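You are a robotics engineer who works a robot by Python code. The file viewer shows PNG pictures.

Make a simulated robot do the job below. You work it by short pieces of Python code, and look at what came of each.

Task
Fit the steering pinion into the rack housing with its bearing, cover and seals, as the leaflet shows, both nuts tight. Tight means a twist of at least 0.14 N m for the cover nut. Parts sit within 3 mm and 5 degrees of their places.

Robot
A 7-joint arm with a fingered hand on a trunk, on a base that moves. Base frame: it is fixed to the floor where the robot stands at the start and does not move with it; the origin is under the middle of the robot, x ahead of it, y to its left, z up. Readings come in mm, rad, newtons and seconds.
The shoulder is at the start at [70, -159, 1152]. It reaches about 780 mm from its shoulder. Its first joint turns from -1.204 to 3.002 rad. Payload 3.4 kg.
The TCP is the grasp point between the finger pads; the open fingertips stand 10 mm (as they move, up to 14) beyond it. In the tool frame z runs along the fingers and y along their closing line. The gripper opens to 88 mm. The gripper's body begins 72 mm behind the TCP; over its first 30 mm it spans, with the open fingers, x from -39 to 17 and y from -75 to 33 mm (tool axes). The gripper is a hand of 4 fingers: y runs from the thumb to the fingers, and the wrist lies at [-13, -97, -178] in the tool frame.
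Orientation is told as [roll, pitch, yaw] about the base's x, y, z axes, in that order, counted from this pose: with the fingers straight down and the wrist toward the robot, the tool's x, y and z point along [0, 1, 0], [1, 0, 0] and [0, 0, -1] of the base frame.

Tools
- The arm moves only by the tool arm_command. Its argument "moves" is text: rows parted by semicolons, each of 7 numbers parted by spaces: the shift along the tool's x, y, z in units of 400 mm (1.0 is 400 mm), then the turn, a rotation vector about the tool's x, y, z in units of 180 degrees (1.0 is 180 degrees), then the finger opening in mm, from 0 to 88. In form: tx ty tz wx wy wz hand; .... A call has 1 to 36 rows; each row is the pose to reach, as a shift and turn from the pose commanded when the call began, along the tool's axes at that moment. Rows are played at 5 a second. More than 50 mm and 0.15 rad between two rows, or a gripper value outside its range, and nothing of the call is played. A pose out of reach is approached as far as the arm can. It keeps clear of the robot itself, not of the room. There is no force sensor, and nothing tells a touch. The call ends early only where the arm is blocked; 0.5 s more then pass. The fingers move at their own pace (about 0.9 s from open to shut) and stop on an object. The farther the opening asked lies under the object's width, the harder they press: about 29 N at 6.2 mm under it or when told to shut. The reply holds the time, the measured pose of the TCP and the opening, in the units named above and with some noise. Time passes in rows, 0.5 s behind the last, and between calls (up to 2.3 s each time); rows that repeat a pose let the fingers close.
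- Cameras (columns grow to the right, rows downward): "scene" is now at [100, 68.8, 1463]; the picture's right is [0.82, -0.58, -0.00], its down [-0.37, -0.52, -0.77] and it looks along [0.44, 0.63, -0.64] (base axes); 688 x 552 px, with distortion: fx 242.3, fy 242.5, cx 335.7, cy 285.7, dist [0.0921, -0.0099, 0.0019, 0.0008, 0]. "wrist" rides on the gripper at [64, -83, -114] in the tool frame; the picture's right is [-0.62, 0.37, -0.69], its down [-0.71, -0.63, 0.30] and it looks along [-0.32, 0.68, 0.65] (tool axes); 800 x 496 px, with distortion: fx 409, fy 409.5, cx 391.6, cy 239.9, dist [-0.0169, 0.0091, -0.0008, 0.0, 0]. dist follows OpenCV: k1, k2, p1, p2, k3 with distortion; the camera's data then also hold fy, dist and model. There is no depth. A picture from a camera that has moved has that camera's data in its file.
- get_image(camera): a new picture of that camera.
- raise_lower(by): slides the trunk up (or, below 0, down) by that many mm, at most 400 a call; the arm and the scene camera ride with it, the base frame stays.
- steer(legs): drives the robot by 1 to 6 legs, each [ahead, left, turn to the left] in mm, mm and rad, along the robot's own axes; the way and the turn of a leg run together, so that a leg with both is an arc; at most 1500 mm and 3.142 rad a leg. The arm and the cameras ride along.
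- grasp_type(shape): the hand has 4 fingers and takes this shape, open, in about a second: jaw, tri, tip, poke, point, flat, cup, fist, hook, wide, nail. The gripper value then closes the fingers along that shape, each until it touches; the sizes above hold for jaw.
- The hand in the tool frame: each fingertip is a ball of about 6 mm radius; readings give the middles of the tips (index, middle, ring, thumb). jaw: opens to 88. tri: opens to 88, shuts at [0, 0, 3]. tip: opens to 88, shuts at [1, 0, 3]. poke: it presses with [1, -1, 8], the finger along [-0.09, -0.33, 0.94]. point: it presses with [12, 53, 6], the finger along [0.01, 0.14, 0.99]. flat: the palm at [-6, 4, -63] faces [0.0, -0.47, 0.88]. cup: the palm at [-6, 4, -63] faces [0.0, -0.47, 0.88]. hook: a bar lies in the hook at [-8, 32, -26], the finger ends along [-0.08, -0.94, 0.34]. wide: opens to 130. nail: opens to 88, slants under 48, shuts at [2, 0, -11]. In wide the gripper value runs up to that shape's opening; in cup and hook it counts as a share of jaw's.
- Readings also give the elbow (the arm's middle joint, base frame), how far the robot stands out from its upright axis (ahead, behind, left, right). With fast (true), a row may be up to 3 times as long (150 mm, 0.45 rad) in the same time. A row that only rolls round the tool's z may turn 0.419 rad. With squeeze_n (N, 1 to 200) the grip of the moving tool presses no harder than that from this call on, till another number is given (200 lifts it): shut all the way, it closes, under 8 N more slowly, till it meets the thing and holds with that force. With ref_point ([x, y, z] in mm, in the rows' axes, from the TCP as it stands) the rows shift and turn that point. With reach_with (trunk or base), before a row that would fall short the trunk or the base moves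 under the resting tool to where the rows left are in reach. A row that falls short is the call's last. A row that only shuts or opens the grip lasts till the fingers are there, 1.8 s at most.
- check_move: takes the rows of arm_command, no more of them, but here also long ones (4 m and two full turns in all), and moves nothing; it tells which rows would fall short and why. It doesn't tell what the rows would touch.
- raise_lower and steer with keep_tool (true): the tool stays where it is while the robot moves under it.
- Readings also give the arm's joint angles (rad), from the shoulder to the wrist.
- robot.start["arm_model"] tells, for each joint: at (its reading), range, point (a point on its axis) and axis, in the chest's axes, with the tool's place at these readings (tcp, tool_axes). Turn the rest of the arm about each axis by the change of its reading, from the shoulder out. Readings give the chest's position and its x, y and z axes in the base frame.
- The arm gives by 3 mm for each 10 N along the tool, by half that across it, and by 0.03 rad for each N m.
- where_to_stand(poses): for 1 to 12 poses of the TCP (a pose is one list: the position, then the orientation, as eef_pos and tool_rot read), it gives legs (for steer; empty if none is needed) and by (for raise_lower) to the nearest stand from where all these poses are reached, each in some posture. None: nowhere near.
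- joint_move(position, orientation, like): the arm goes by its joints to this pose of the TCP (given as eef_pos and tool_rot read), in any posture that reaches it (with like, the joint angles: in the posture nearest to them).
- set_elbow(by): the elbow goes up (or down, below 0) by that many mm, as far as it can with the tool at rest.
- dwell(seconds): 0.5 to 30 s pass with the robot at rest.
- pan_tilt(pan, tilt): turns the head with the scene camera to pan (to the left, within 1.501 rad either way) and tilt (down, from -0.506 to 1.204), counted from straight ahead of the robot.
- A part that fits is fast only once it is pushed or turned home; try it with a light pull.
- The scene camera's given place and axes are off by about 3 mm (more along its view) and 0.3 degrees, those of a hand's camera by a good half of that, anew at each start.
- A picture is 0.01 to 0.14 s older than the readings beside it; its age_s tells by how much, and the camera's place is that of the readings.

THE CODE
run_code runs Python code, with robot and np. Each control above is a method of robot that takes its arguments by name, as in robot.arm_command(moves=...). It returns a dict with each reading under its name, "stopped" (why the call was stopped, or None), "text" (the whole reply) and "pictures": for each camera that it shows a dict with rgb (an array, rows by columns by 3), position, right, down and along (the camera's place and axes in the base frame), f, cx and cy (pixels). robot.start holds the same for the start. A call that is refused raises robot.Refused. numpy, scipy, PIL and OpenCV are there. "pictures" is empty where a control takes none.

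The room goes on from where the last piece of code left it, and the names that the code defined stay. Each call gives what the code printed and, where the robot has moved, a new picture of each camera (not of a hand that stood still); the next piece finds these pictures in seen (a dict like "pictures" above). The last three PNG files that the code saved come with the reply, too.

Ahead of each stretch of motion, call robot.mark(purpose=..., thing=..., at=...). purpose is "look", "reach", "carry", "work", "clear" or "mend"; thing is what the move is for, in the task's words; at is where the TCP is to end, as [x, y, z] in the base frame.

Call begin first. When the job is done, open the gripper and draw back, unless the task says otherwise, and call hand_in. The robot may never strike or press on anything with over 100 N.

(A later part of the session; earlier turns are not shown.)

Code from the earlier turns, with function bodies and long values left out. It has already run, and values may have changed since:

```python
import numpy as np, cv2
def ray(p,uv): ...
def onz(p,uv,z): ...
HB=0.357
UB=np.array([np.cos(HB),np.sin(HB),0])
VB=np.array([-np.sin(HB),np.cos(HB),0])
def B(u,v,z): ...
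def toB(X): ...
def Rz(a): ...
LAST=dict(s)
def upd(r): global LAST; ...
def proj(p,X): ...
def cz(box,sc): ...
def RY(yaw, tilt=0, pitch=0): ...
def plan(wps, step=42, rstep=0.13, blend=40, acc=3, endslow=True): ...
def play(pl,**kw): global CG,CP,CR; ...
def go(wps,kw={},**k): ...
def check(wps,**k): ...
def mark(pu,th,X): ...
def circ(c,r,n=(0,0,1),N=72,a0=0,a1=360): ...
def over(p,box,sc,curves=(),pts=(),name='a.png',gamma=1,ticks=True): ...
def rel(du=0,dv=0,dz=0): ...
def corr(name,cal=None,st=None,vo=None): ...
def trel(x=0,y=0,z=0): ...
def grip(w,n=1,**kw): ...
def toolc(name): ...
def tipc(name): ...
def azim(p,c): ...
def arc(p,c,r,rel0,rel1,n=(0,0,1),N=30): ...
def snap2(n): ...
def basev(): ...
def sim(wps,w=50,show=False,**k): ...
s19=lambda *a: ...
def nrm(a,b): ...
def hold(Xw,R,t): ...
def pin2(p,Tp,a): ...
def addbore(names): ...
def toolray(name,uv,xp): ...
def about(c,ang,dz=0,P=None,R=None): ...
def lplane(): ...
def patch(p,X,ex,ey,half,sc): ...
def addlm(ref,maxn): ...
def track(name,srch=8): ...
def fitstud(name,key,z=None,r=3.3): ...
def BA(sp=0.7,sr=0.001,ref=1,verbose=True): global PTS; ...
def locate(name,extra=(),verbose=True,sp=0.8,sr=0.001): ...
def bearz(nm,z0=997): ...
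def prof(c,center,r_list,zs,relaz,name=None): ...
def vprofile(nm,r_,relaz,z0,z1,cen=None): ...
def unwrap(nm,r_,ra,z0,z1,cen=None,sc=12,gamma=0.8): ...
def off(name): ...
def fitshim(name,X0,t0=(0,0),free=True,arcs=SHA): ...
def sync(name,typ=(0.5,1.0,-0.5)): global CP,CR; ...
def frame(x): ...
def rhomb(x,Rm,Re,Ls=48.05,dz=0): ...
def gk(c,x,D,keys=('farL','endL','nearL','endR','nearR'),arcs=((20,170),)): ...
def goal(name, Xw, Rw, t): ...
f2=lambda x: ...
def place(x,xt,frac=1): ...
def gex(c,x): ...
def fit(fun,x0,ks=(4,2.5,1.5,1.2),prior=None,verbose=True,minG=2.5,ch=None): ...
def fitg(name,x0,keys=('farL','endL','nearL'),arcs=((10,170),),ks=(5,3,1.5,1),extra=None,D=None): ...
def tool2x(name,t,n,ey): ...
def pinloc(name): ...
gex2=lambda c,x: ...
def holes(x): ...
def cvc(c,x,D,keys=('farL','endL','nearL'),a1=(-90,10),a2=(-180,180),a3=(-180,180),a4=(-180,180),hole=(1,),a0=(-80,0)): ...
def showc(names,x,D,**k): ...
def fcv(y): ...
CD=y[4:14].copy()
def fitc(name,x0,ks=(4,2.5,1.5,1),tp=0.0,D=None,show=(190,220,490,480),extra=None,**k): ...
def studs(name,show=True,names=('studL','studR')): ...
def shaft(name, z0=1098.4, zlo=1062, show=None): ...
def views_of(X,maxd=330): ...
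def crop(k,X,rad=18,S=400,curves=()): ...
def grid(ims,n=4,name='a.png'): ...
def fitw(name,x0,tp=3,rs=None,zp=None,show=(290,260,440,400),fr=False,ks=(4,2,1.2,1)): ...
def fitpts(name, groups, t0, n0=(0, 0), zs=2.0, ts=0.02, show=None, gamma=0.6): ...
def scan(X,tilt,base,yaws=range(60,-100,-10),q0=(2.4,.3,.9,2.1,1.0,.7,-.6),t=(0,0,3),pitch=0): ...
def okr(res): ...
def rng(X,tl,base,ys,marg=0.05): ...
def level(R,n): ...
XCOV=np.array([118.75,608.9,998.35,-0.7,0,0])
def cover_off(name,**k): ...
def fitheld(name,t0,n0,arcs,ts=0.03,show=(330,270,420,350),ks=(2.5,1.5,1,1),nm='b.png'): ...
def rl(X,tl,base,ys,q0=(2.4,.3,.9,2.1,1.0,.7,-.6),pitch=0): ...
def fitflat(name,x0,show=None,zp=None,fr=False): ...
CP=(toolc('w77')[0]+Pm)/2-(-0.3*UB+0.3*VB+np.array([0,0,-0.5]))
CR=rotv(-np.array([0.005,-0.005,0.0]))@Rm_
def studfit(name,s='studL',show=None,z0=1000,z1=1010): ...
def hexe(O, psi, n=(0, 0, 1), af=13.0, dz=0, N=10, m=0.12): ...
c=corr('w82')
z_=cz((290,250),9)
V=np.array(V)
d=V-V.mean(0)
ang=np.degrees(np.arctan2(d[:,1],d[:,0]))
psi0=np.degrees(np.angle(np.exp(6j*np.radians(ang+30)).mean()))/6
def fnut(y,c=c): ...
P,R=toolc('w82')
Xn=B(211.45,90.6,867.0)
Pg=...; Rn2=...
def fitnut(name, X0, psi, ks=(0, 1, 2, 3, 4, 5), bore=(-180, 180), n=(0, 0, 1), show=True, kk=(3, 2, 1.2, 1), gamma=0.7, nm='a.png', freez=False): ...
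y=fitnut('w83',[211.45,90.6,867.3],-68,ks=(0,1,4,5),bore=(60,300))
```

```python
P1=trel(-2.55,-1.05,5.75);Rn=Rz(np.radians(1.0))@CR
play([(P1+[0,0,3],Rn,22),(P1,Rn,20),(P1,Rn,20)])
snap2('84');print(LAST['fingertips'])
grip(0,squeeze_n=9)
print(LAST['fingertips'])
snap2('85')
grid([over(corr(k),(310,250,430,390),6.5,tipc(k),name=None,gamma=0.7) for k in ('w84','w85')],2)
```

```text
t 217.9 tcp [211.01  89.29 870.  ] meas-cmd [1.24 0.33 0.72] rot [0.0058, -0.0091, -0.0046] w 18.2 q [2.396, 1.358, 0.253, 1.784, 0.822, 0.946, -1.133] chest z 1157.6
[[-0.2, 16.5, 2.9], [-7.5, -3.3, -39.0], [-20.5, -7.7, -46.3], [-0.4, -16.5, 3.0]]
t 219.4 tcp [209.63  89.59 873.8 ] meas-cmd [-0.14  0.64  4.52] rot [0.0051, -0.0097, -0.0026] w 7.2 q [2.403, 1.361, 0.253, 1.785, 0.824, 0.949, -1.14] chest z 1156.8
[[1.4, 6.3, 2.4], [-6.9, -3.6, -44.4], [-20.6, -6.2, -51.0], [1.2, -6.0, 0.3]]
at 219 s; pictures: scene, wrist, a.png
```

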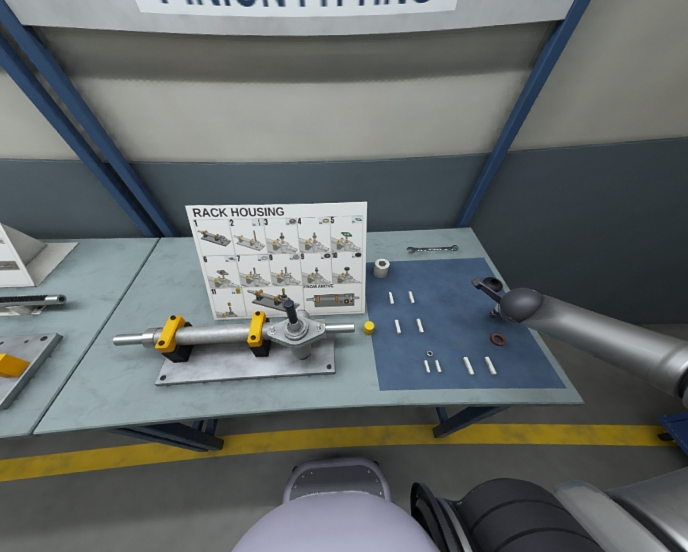

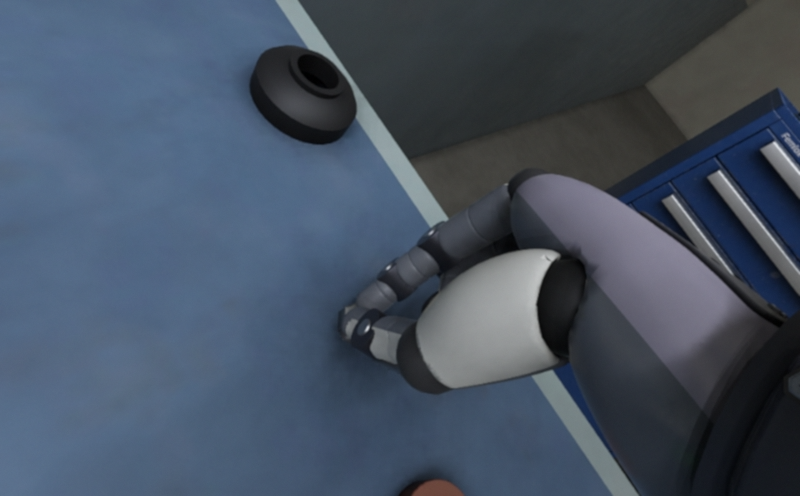

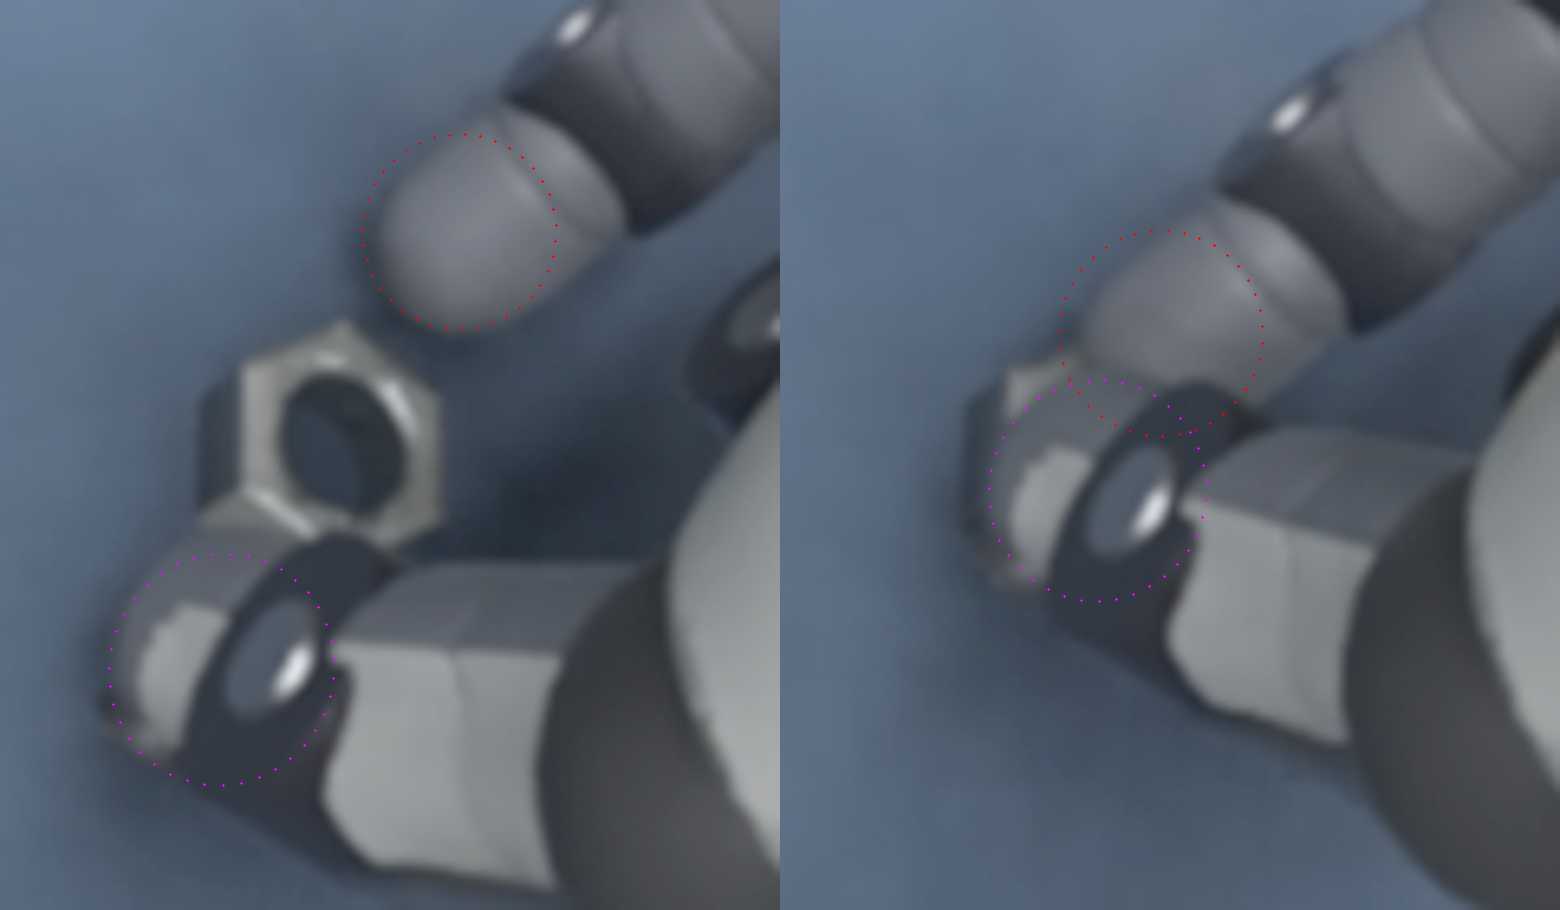

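```python
mark('mend','nut',B(211.4,90.6,856))
Rv=RY(-67,0);Pv=hold(B(211.4,90.6,861+5.3+11),Rv,np.array([1.0,-0.4,0]))-(0.8*UB+1.0*VB)
play([(rel(0,0,5),CR.copy(),0),(rel(0,0,9),CR.copy(),20)]+plan([(Pv+[0,0,2],Rv,30)],step=10)[1:])
upd(robot.grasp_type(shape='nail'));CG=88
play([(CP-[0,0,z],CR.copy(),24) for z in (0,2,4,6,8)])
print(LAST['fingertips'])
snap2('86');print('off',toB(toolc('w86')[0])-toB(CP))
y=fitnut('w86',[211.45,90.6,867.3],-67,ks=(0,1,2,5),bore=(-180,180))
```

```text
t 220.9 tcp [211.1   90.96 880.6 ] meas-cmd [1.26 2.12 1.3 ] rot [0.004, -0.0086, 0.0034] w 30.4 q [2.316, 1.161, 0.284, 1.712, 1.033, 1.038, -1.243] chest z 1157.0
t 225.0 tcp [211.49  90.29 871.8 ] meas-cmd [1.65 1.44 0.5 ] rot [0.0054, -0.01, 0.0034] w 24.6 q [2.285, 1.15, 0.288, 1.702, 1.025, 1.018, -1.222] chest z 1157.0
[[2.9, 17.9, -11.0], [-6.4, -2.6, -39.4], [-20.3, -5.6, -46.8], [3.0, -18.7, -11.7]]
off [ 1.36  0.91 -0.14]
fit [210.67, 90.13, -62.42] n [(7, 10), (5, 10), (9, 10), (10, 10), (31, 40)] med 0.25 sd [0.05, 0.05, 1.41]
in tool [-0.38 -0.56  3.85]
at 225 s; pictures: scene, wrist, a.png
```

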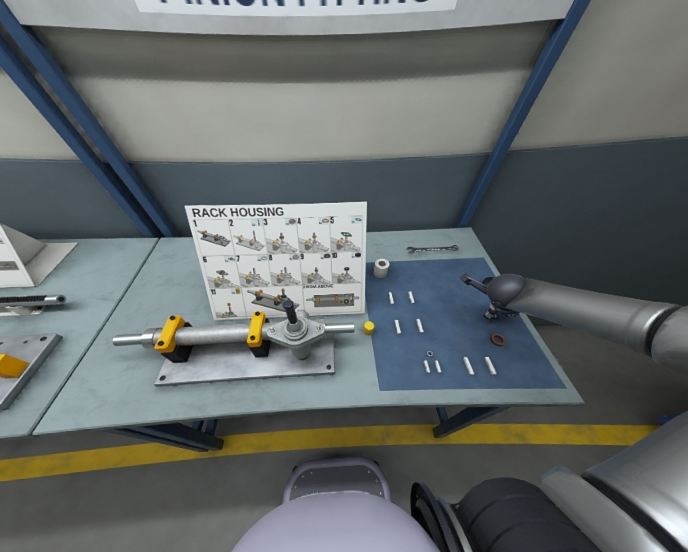

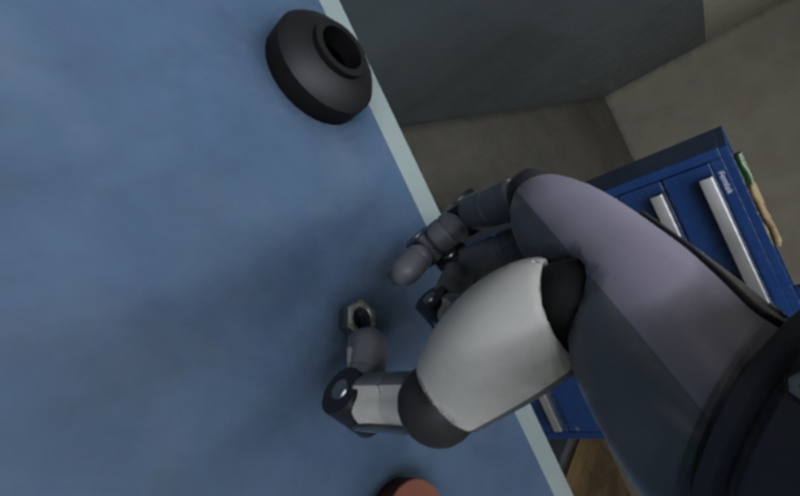

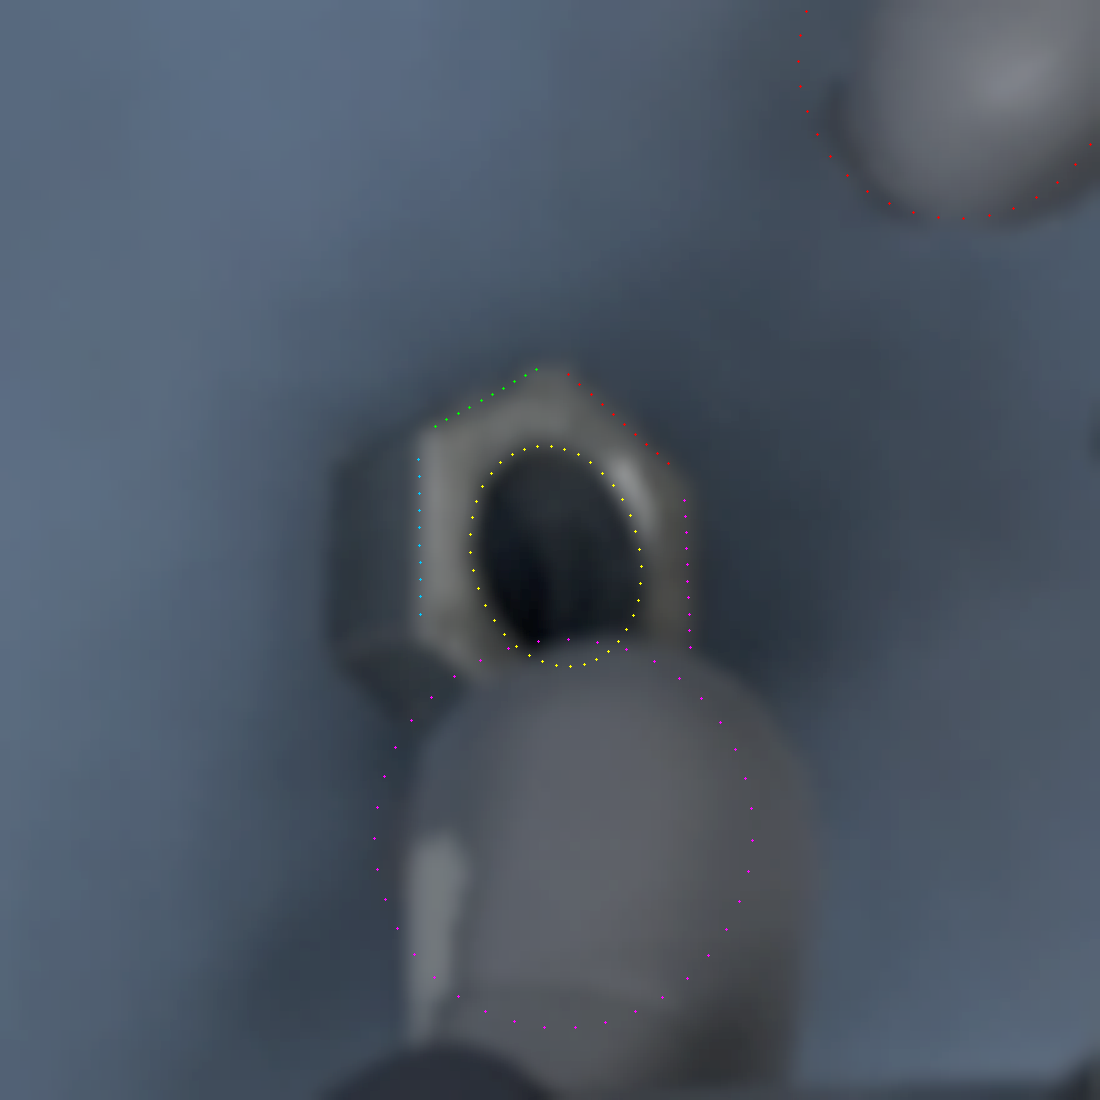

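```python
Rn=Rz(np.radians(3))@CR
O=trel(-0.38,-0.56,3.85);P1=O-Rn@np.array([1.6,-0.5,-11.7])
mark('reach','nut',P1)
go([(P1+[0,0,5],Rn,23),(P1,Rn,23)],step=[8,4],blend=2)
print(LAST['fingertips'])
snap2('87');print('off',toB(toolc('w87')[0])-toB(CP))
y=fitnut('w87',[210.7,90.1,867.3],-64,ks=(0,1,2,5),bore=(-180,180))
```

```text
t 226.4 tcp [208.4   90.58 856.7 ] meas-cmd [0.35 2.53 0.95] rot [0.001, -0.012, 0.001] w 23.6 q [2.246, 1.152, 0.279, 1.696, 0.979, 0.96, -1.22] chest z 1157.0
[[1.8, 16.7, -11.7], [-6.4, -2.6, -39.4], [-20.3, -5.6, -46.8], [1.8, -17.6, -11.5]]
off [1.39 0.43 2.38]
fit [210.21, 90.66, -64.11] n [(4, 10), (9, 10), (1, 10), (4, 10), (14, 40)] med 0.25 sd [0.05, 0.08, 1.62]
in tool [ 1.72 -1.55 -9.17]
at 226 s; pictures: scene, wrist, a.png
```

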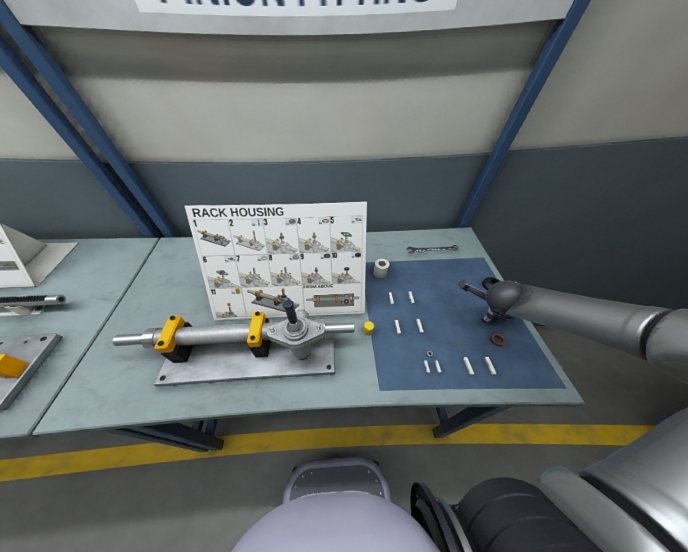

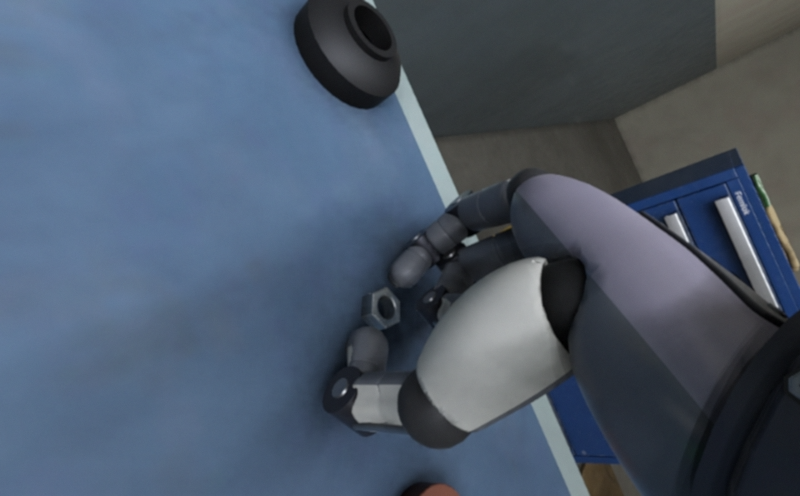

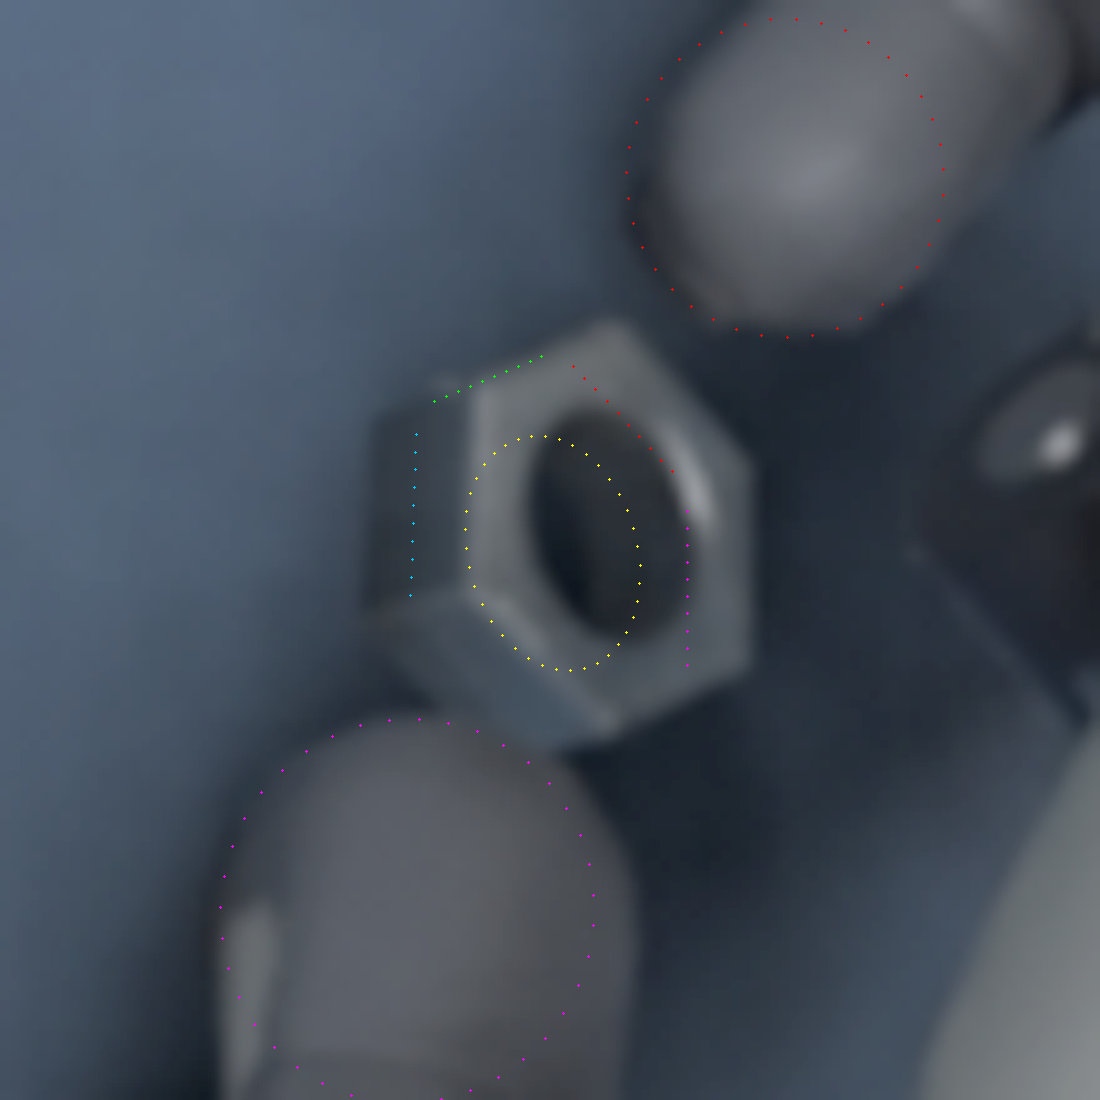

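```python
def fitnut_t(name,t0,dpsi=0,ks=(0,1,2,5),bore=(-180,180),n0=None,tiltfree=False,freez=False,show=True,kk=(3,2,1.2,1),gamma=0.7,nm='a.png',low=(),minG=1.5):
    c=corr(name);P,R=toolc(name);yw=np.degrees(np.arctan2(R[:,1]@VB,R[:,1]@UB))
    n0=R.T@[0,0,1.] if n0 is None else np.array(n0,float);n0=-n0/n0[2]
    def ps(y):
        n=n0+[y[4]/100,y[5]/100,0];n=R@n/np.linalg.norm(n);return P+R@np.r_[y[:2],t0[2]+(y[3] if freez else 0)],n
    def f(y):
        O,n=ps(y);E=hexe(O,yw+y[2],n);E2=hexe(O,yw+y[2],n,dz=-5.9)
        return [(c,E[k],0) for k in ks]+[(c,E2[k],0) for k in low]+([(c,arc(c,O,4.15,*bore,n,N=40),0)] if bore else [])
    g=lambda w:np.r_[w[:3],w[3] if freez else 0,w[4:6] if tiltfree else (0,0)]
    w=fit(lambda w:f(g(w)),[t0[0],t0[1],dpsi,0,0,0],ks=kk,prior=lambda w:w[3:6]*[0.3,0.03,0.03],minG=minG);y=g(w);O,n=ps(y)
    print('in tool',R.T@(O-P),'n',(R.T@n).round(3).tolist(),'world',toB(O),'flat az',round(yw+y[2],1),'hand yaw',round(yw,1),'n world',(Rz(-HB)@n).round(3).tolist())
    if show:
        uv=proj(c,O)[0].round().astype(int);over(c,(uv[0]-55,uv[1]-55,uv[0]+55,uv[1]+55),10,[q[1] for q in f(y)]+tipc(name),gamma=gamma,name=nm)
    return R.T@(O-P),R.T@n,yw+y[2]
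fitnut_t('w87',[1.6,-0.5,-11.7],ks=(0,1,2,3,4,5),low=(2,),freez=True)
```

```text
fit [1.82, -1.14, -0.57, -0.4, 0.0, 0.0] n [(10, 10), (10, 10), (9, 10), (10, 10), (10, 10), (10, 10), (10, 10), (35, 40)] med 0.21 sd [0.24, 0.32, 1.07, 0.4, 13.33, 13.33]
in tool [  1.82  -1.14 -12.1 ] n [0.007, 0.007, -1.0] world [210.46  90.35 870.23] flat az -64.5 hand yaw -63.9 n world [0.0, -0.0, 1.0]
at 226 s; pictures: a.png
```

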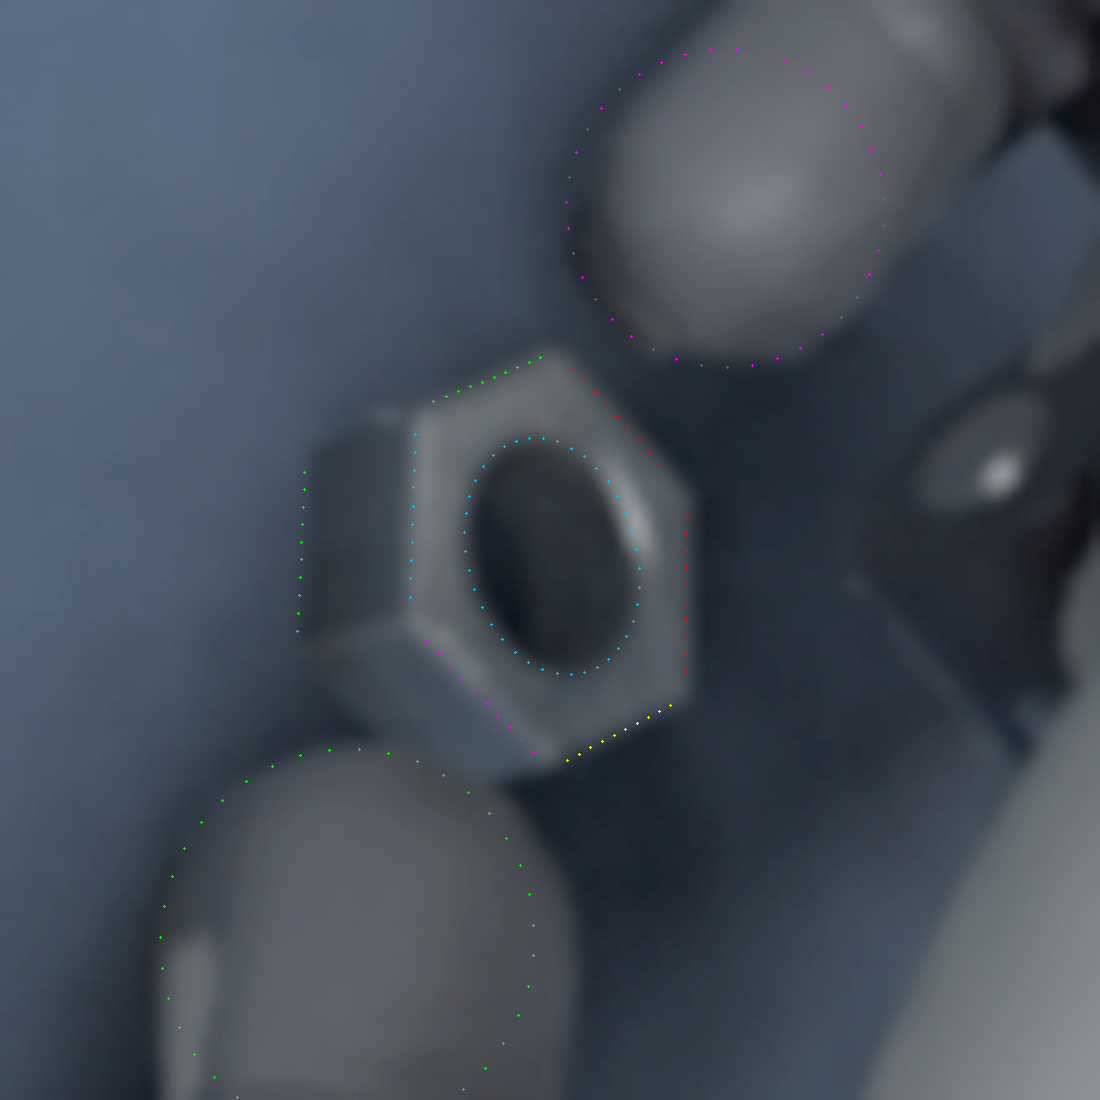

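```python
P1=rel(0,0,-0.7)
play([(P1,CR.copy(),23),(P1,CR.copy(),0)],squeeze_n=5)
print(LAST['fingertips'])
snap2('88')
grid([over(corr(k),(320,240,440,380),6.5,tipc(k),name=None,gamma=0.7) for k in ('w87','w88')],2)
```

```text
t 228.0 tcp [209.23  89.95 855.8 ] meas-cmd [1.18 1.9  0.75] rot [0.001, -0.012, 0.001] w 8.8 q [2.243, 1.152, 0.279, 1.696, 0.976, 0.958, -1.215] chest z 1157.0
[[3.2, 9.1, -10.0], [-7.6, -2.9, -43.9], [-21.6, -5.6, -50.0], [2.8, -13.2, -12.5]]
at 228 s; pictures: scene, wrist, a.png
```

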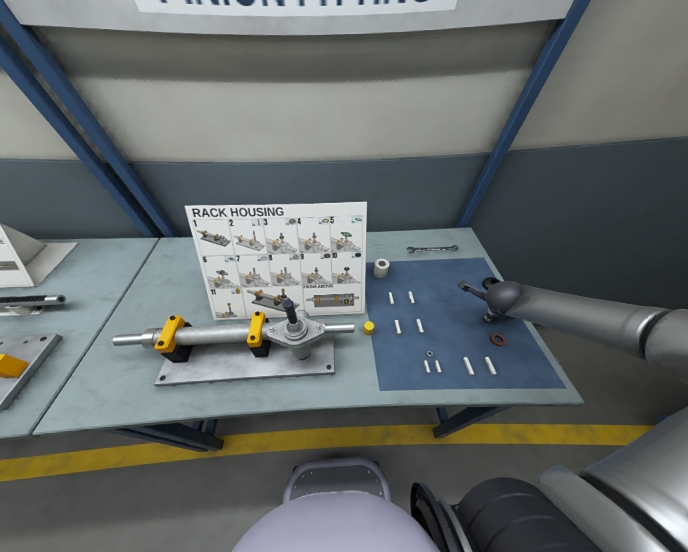

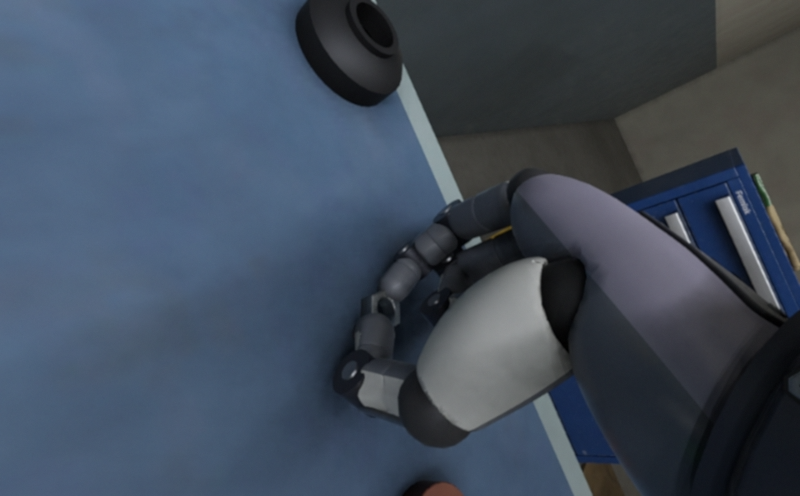

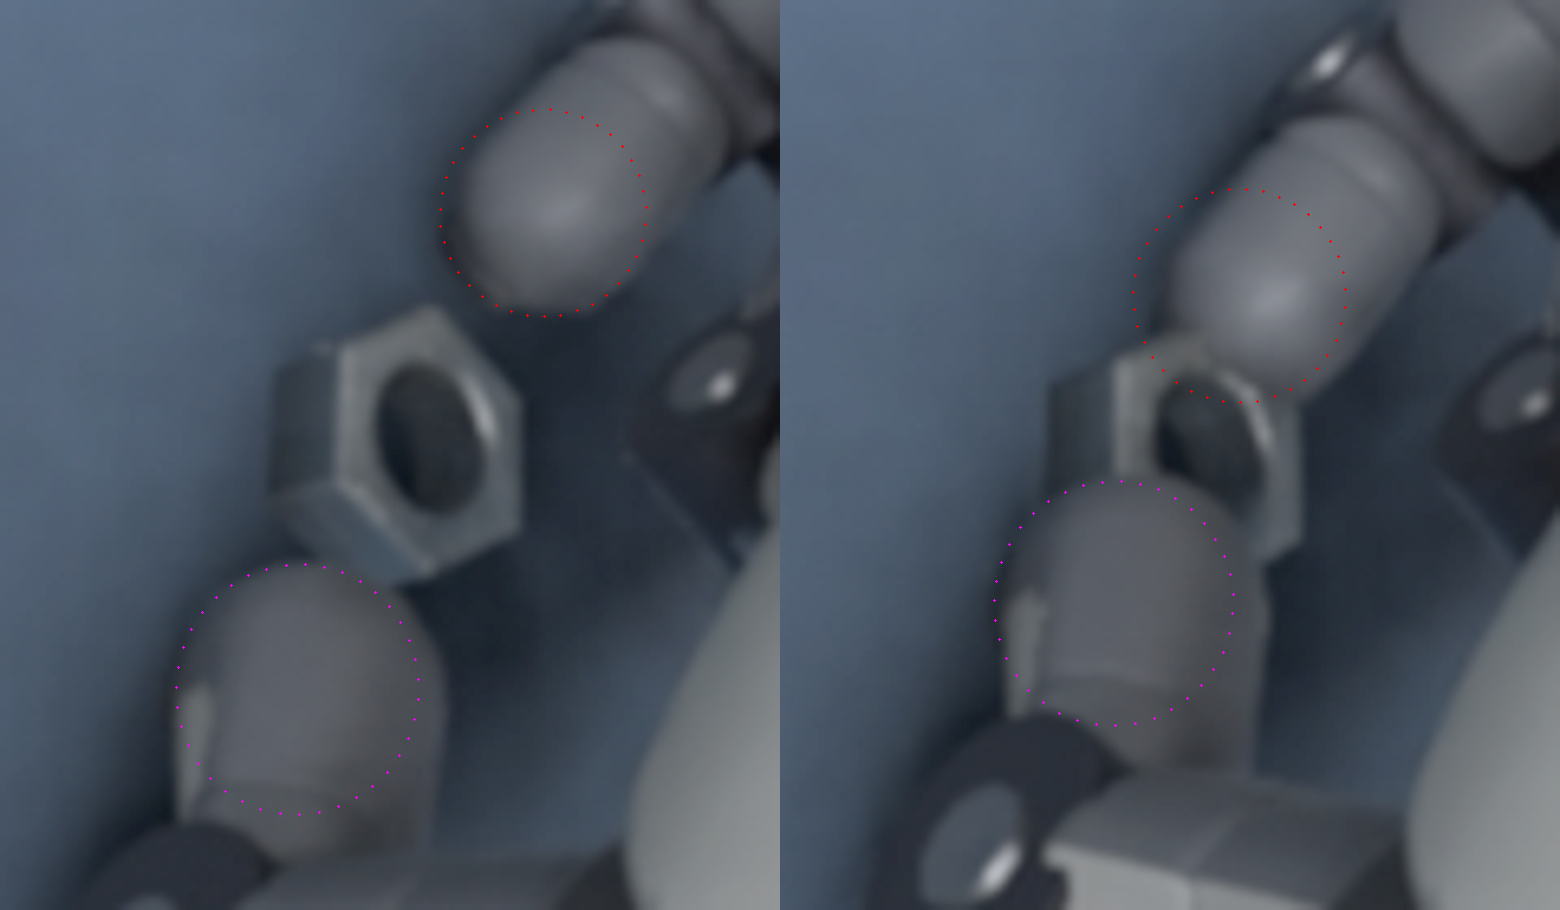

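```python
mark('carry','nut',B(118.5,560.6,1005))
play([(rel(0,0,z),CR.copy(),0) for z in (6,14,22)])
print(LAST['fingertips'])
snap2('89')
fitnut_t('w89',[2,-2,-11.5],ks=(1,2,4,5),low=(2,),bore=(-230,-40),tiltfree=True)
```

```text
t 229.6 tcp [207.85  88.55 876.5 ] meas-cmd [-0.2   0.49 -0.55] rot [0.001, -0.012, 0.001] w 8.7 q [2.342, 1.18, 0.255, 1.728, 1.002, 1.007, -1.276] chest z 1157.0
[[3.2, 9.1, -10.0], [-8.1, -1.5, -48.0], [-21.3, -5.6, -52.6], [2.8, -13.2, -12.5]]
fit [1.38, -1.79, 1.36, 0.0, 2.05, -0.74] n [(6, 10), (9, 10), (4, 10), (9, 10), (9, 10), (35, 40)] med 0.23 sd [0.04, 0.06, 1.41, 1.33, 1.73, 2.36]
in tool [  1.38  -1.79 -11.5 ] n [0.029, -0.001, -1.0] world [209.32  90.75 887.9 ] flat az -62.5 hand yaw -63.9 n world [0.015, 0.016, 1.0]
at 230 s; pictures: scene, wrist, a.png
```

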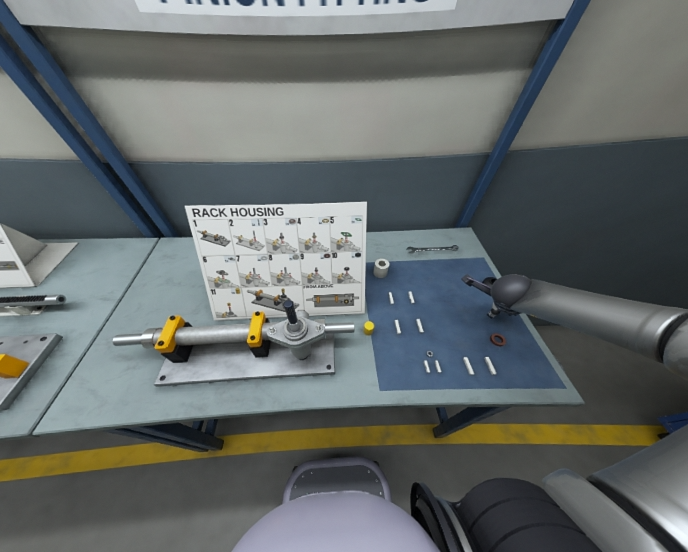

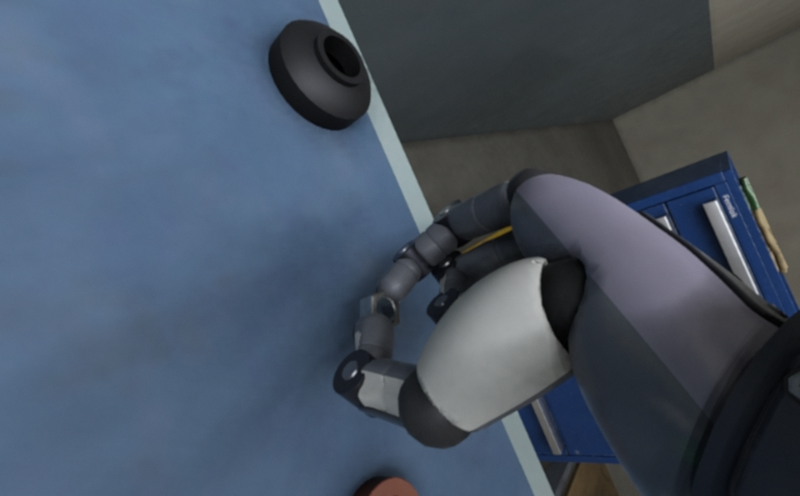

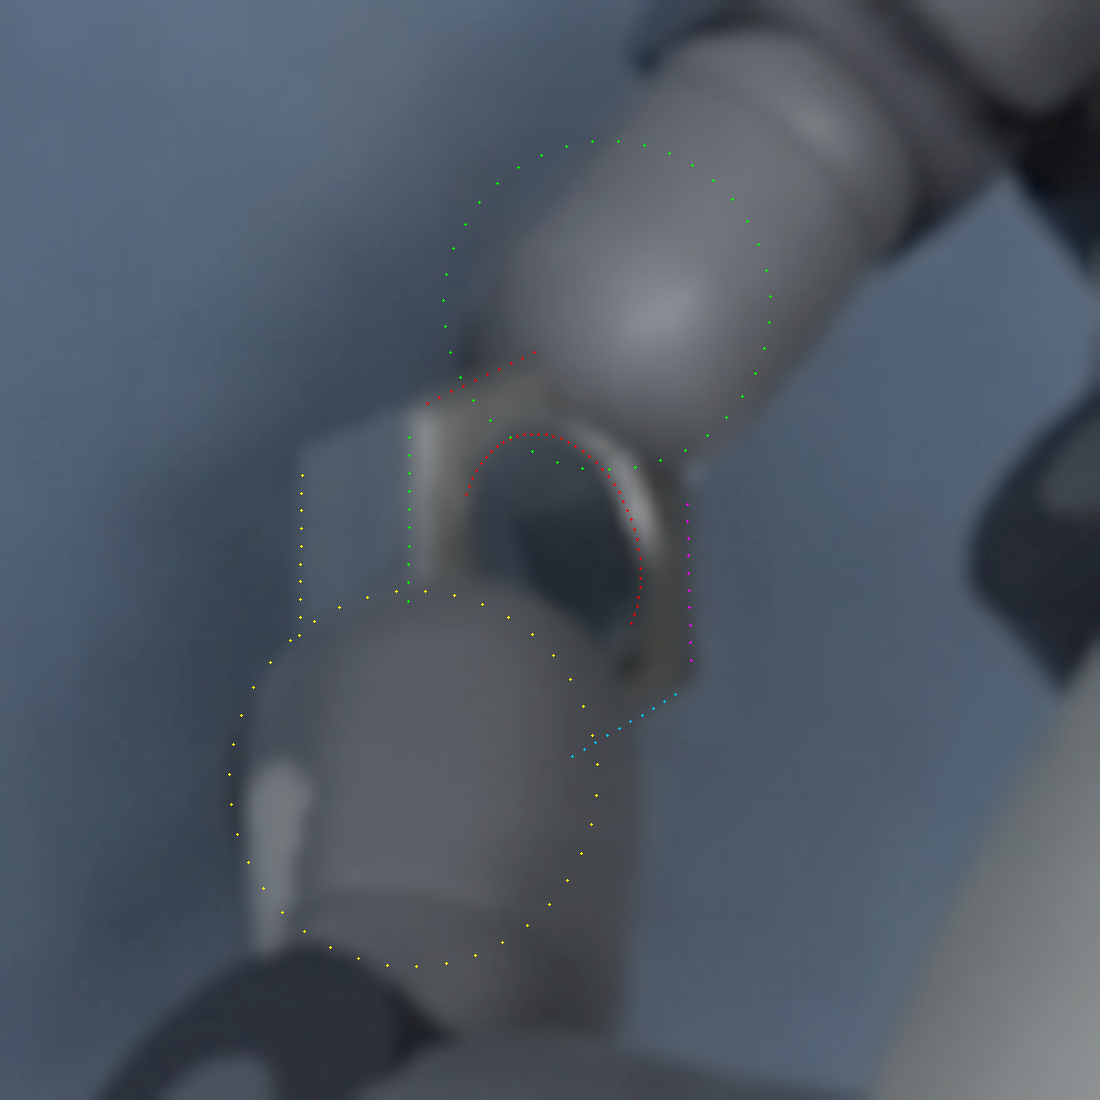

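```python
def on_tool_x(name,uv,x):
    c=corr(name);P,R=toolc(name);o,d=ray(c,uv);o=R.T@(o-P);d=R.T@d;return o+d*(x-o[0])/d[0]
for nm,uv,x in (('thumb DIP',(349,373),10),('index DIP',(406,251),8),('index PIP',(446,209),9)): print(nm,on_tool_x('w89',uv,x))
for nm,uv,x in (('tip thumb DIP',(349,362),8),('tip index DIP',(402,247),6)): print(nm,on_tool_x('w83',uv,x))
TNUT=np.array([1.5,-1.9,-11.7])
Rn=RY(40,1)
Pn=hold(B(118.5,560.6,1012.2+6.4+10),Rn,TNUT)-(0.5*UB+2.0*VB-np.array([0,0,1.0]))
wp=[(B(215,130,950),RY(-55,0)),(B(205,330,1030),RY(-15,0)),(B(150,490,1045),RY(30,1)),(Pn+[0,0,10]-14*VB,Rn),(Pn,Rn)]
check(wp,step=[36,40,40,30,12],blend=[50,50,40,8]);sim(wp,step=[36,40,40,30,12],blend=[50,50,40,8])
r=scan((118.5,560.6,1005),0,basev(),range(60,-75,-15),q0=(2.6,.3,.8,2.4,1.2,.7,-.9),t=(0,0,-11))
for y in sorted(r): print('   ',y,r[y][0],round(r[y][1]*300))
```

```text
thumb DIP [ 10.   -35.24 -24.12]
index DIP [  8.    20.05 -16.91]
index PIP [  9.    37.32 -30.52]
tip thumb DIP [  8.   -29.44 -17.93]
tip index DIP [ 6.   28.14 -9.08]
20 rows: every row is in reach
fingertips at the last pose, as now bent (base frame): [[430.0, 638.0, 1027.0], [433.0, 623.0, 1065.0], [444.0, 614.0, 1070.0], [420.0, 619.0, 1029.0]]
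min clear arm(leaf,obj) hand(leaf,obj) armz [241 109 121  16 152] ikerr 0 q [ 2.48  0.62  0.83  2.37  1.36  0.59 -2.  ]
    -60 [ 2.54 -0.12  0.86  2.    2.07  1.24 -0.55] 0
    -45 [ 2.58 -0.07  0.87  2.11  1.91  1.14 -0.65] 0
    -30 [ 2.61 -0.01  0.86  2.22  1.74  1.03 -0.76] 0
    -15 [ 2.62  0.07  0.83  2.31  1.55  0.91 -0.87] 0
    0 [ 2.63  0.15  0.79  2.37  1.35  0.79 -1.  ] 0
    15 [ 2.63  0.24  0.72  2.41  1.18  0.64 -1.17] 0
    30 [ 2.64  0.31  0.65  2.41  1.07  0.47 -1.38] 0
    45 [ 2.66  0.32  0.56  2.37  1.03  0.22 -1.61] 0
    60 [ 2.7   0.24  0.44  2.3   1.   -0.08 -1.8 ] 0
at 230 s; pictures: scene, wrist
```

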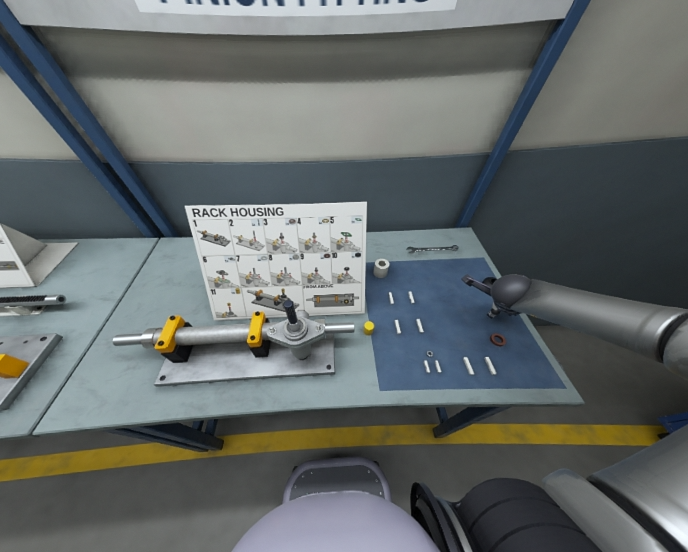

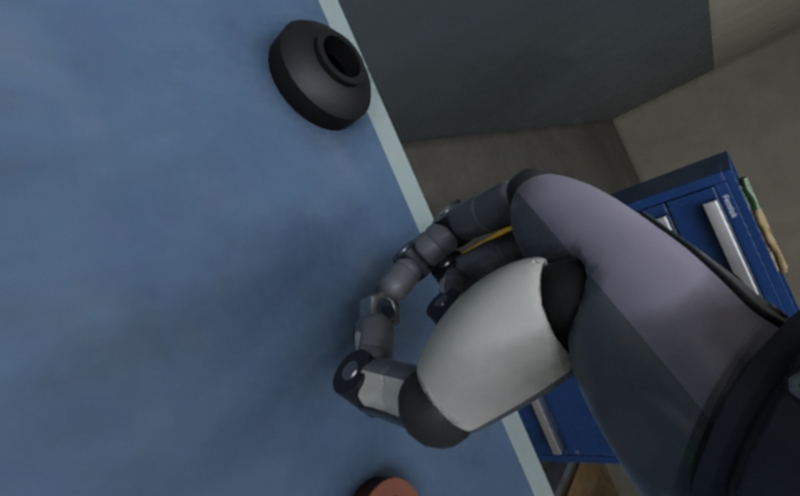

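```python
mark('carry','nut',Pn-[0,0,11])
go(wp,step=[36,40,40,30,12],blend=[50,50,40,8])
print(LAST['fingertips'])
snap2('90')
try: locate('w90')
except Exception as e: print('no locate')
print('off',toB(toolc('w90')[0])-toB(CP))
t,n,az=fitnut_t('w90',[1.5,-1.9,-11.7],ks=(1,2,5),low=(2,),bore=(-230,-40),tiltfree=True,nm='b.png')
over(corr('w90'),(60,60,460,420),3,[q[1] for q in cvc(corr('w90'),XCOV,CD,keys=('farL','endL','nearL','near','nearR','endR'),hole=())]+[circ(PTS['studR'],3.3),circ(B(118.5,560.6,1000.3),8)],gamma=0.8);
```

```text
t 234.6 tcp [ 119.62  560.22 1018.4 ] meas-cmd [-0.67  1.39  0.52] rot [0.0008, -0.0067, -0.0021] w 8.8 q [2.47, 0.611, 0.841, 2.37, 1.342, 0.6, -1.974] chest z 1157.7
[[3.7, 8.6, -10.3], [-8.1, -1.5, -48.0], [-21.7, -4.2, -54.4], [2.8, -13.2, -12.5]]
locate w90 21 rms 0.27 [-0.676, 0.122, 0.6084, -0.0015, -0.0002, -0.0012]
off [-0.95  1.02 -0.16]
fit [1.7, -1.7, -0.33, -0.0, 1.61, 3.51] n [(8, 10), (10, 10), (9, 10), (9, 10), (27, 40)] med 0.13 sd [0.04, 0.06, 1.37, 1.33, 1.82, 2.63]
in tool [  1.7  -1.7 -11.7] n [0.029, 0.039, -0.999] world [ 117.01  559.91 1029.43] flat az 39.6 hand yaw 40.0 n world [0.017, 0.035, 0.999]
at 235 s; pictures: scene, wrist, b.png, a.png
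```

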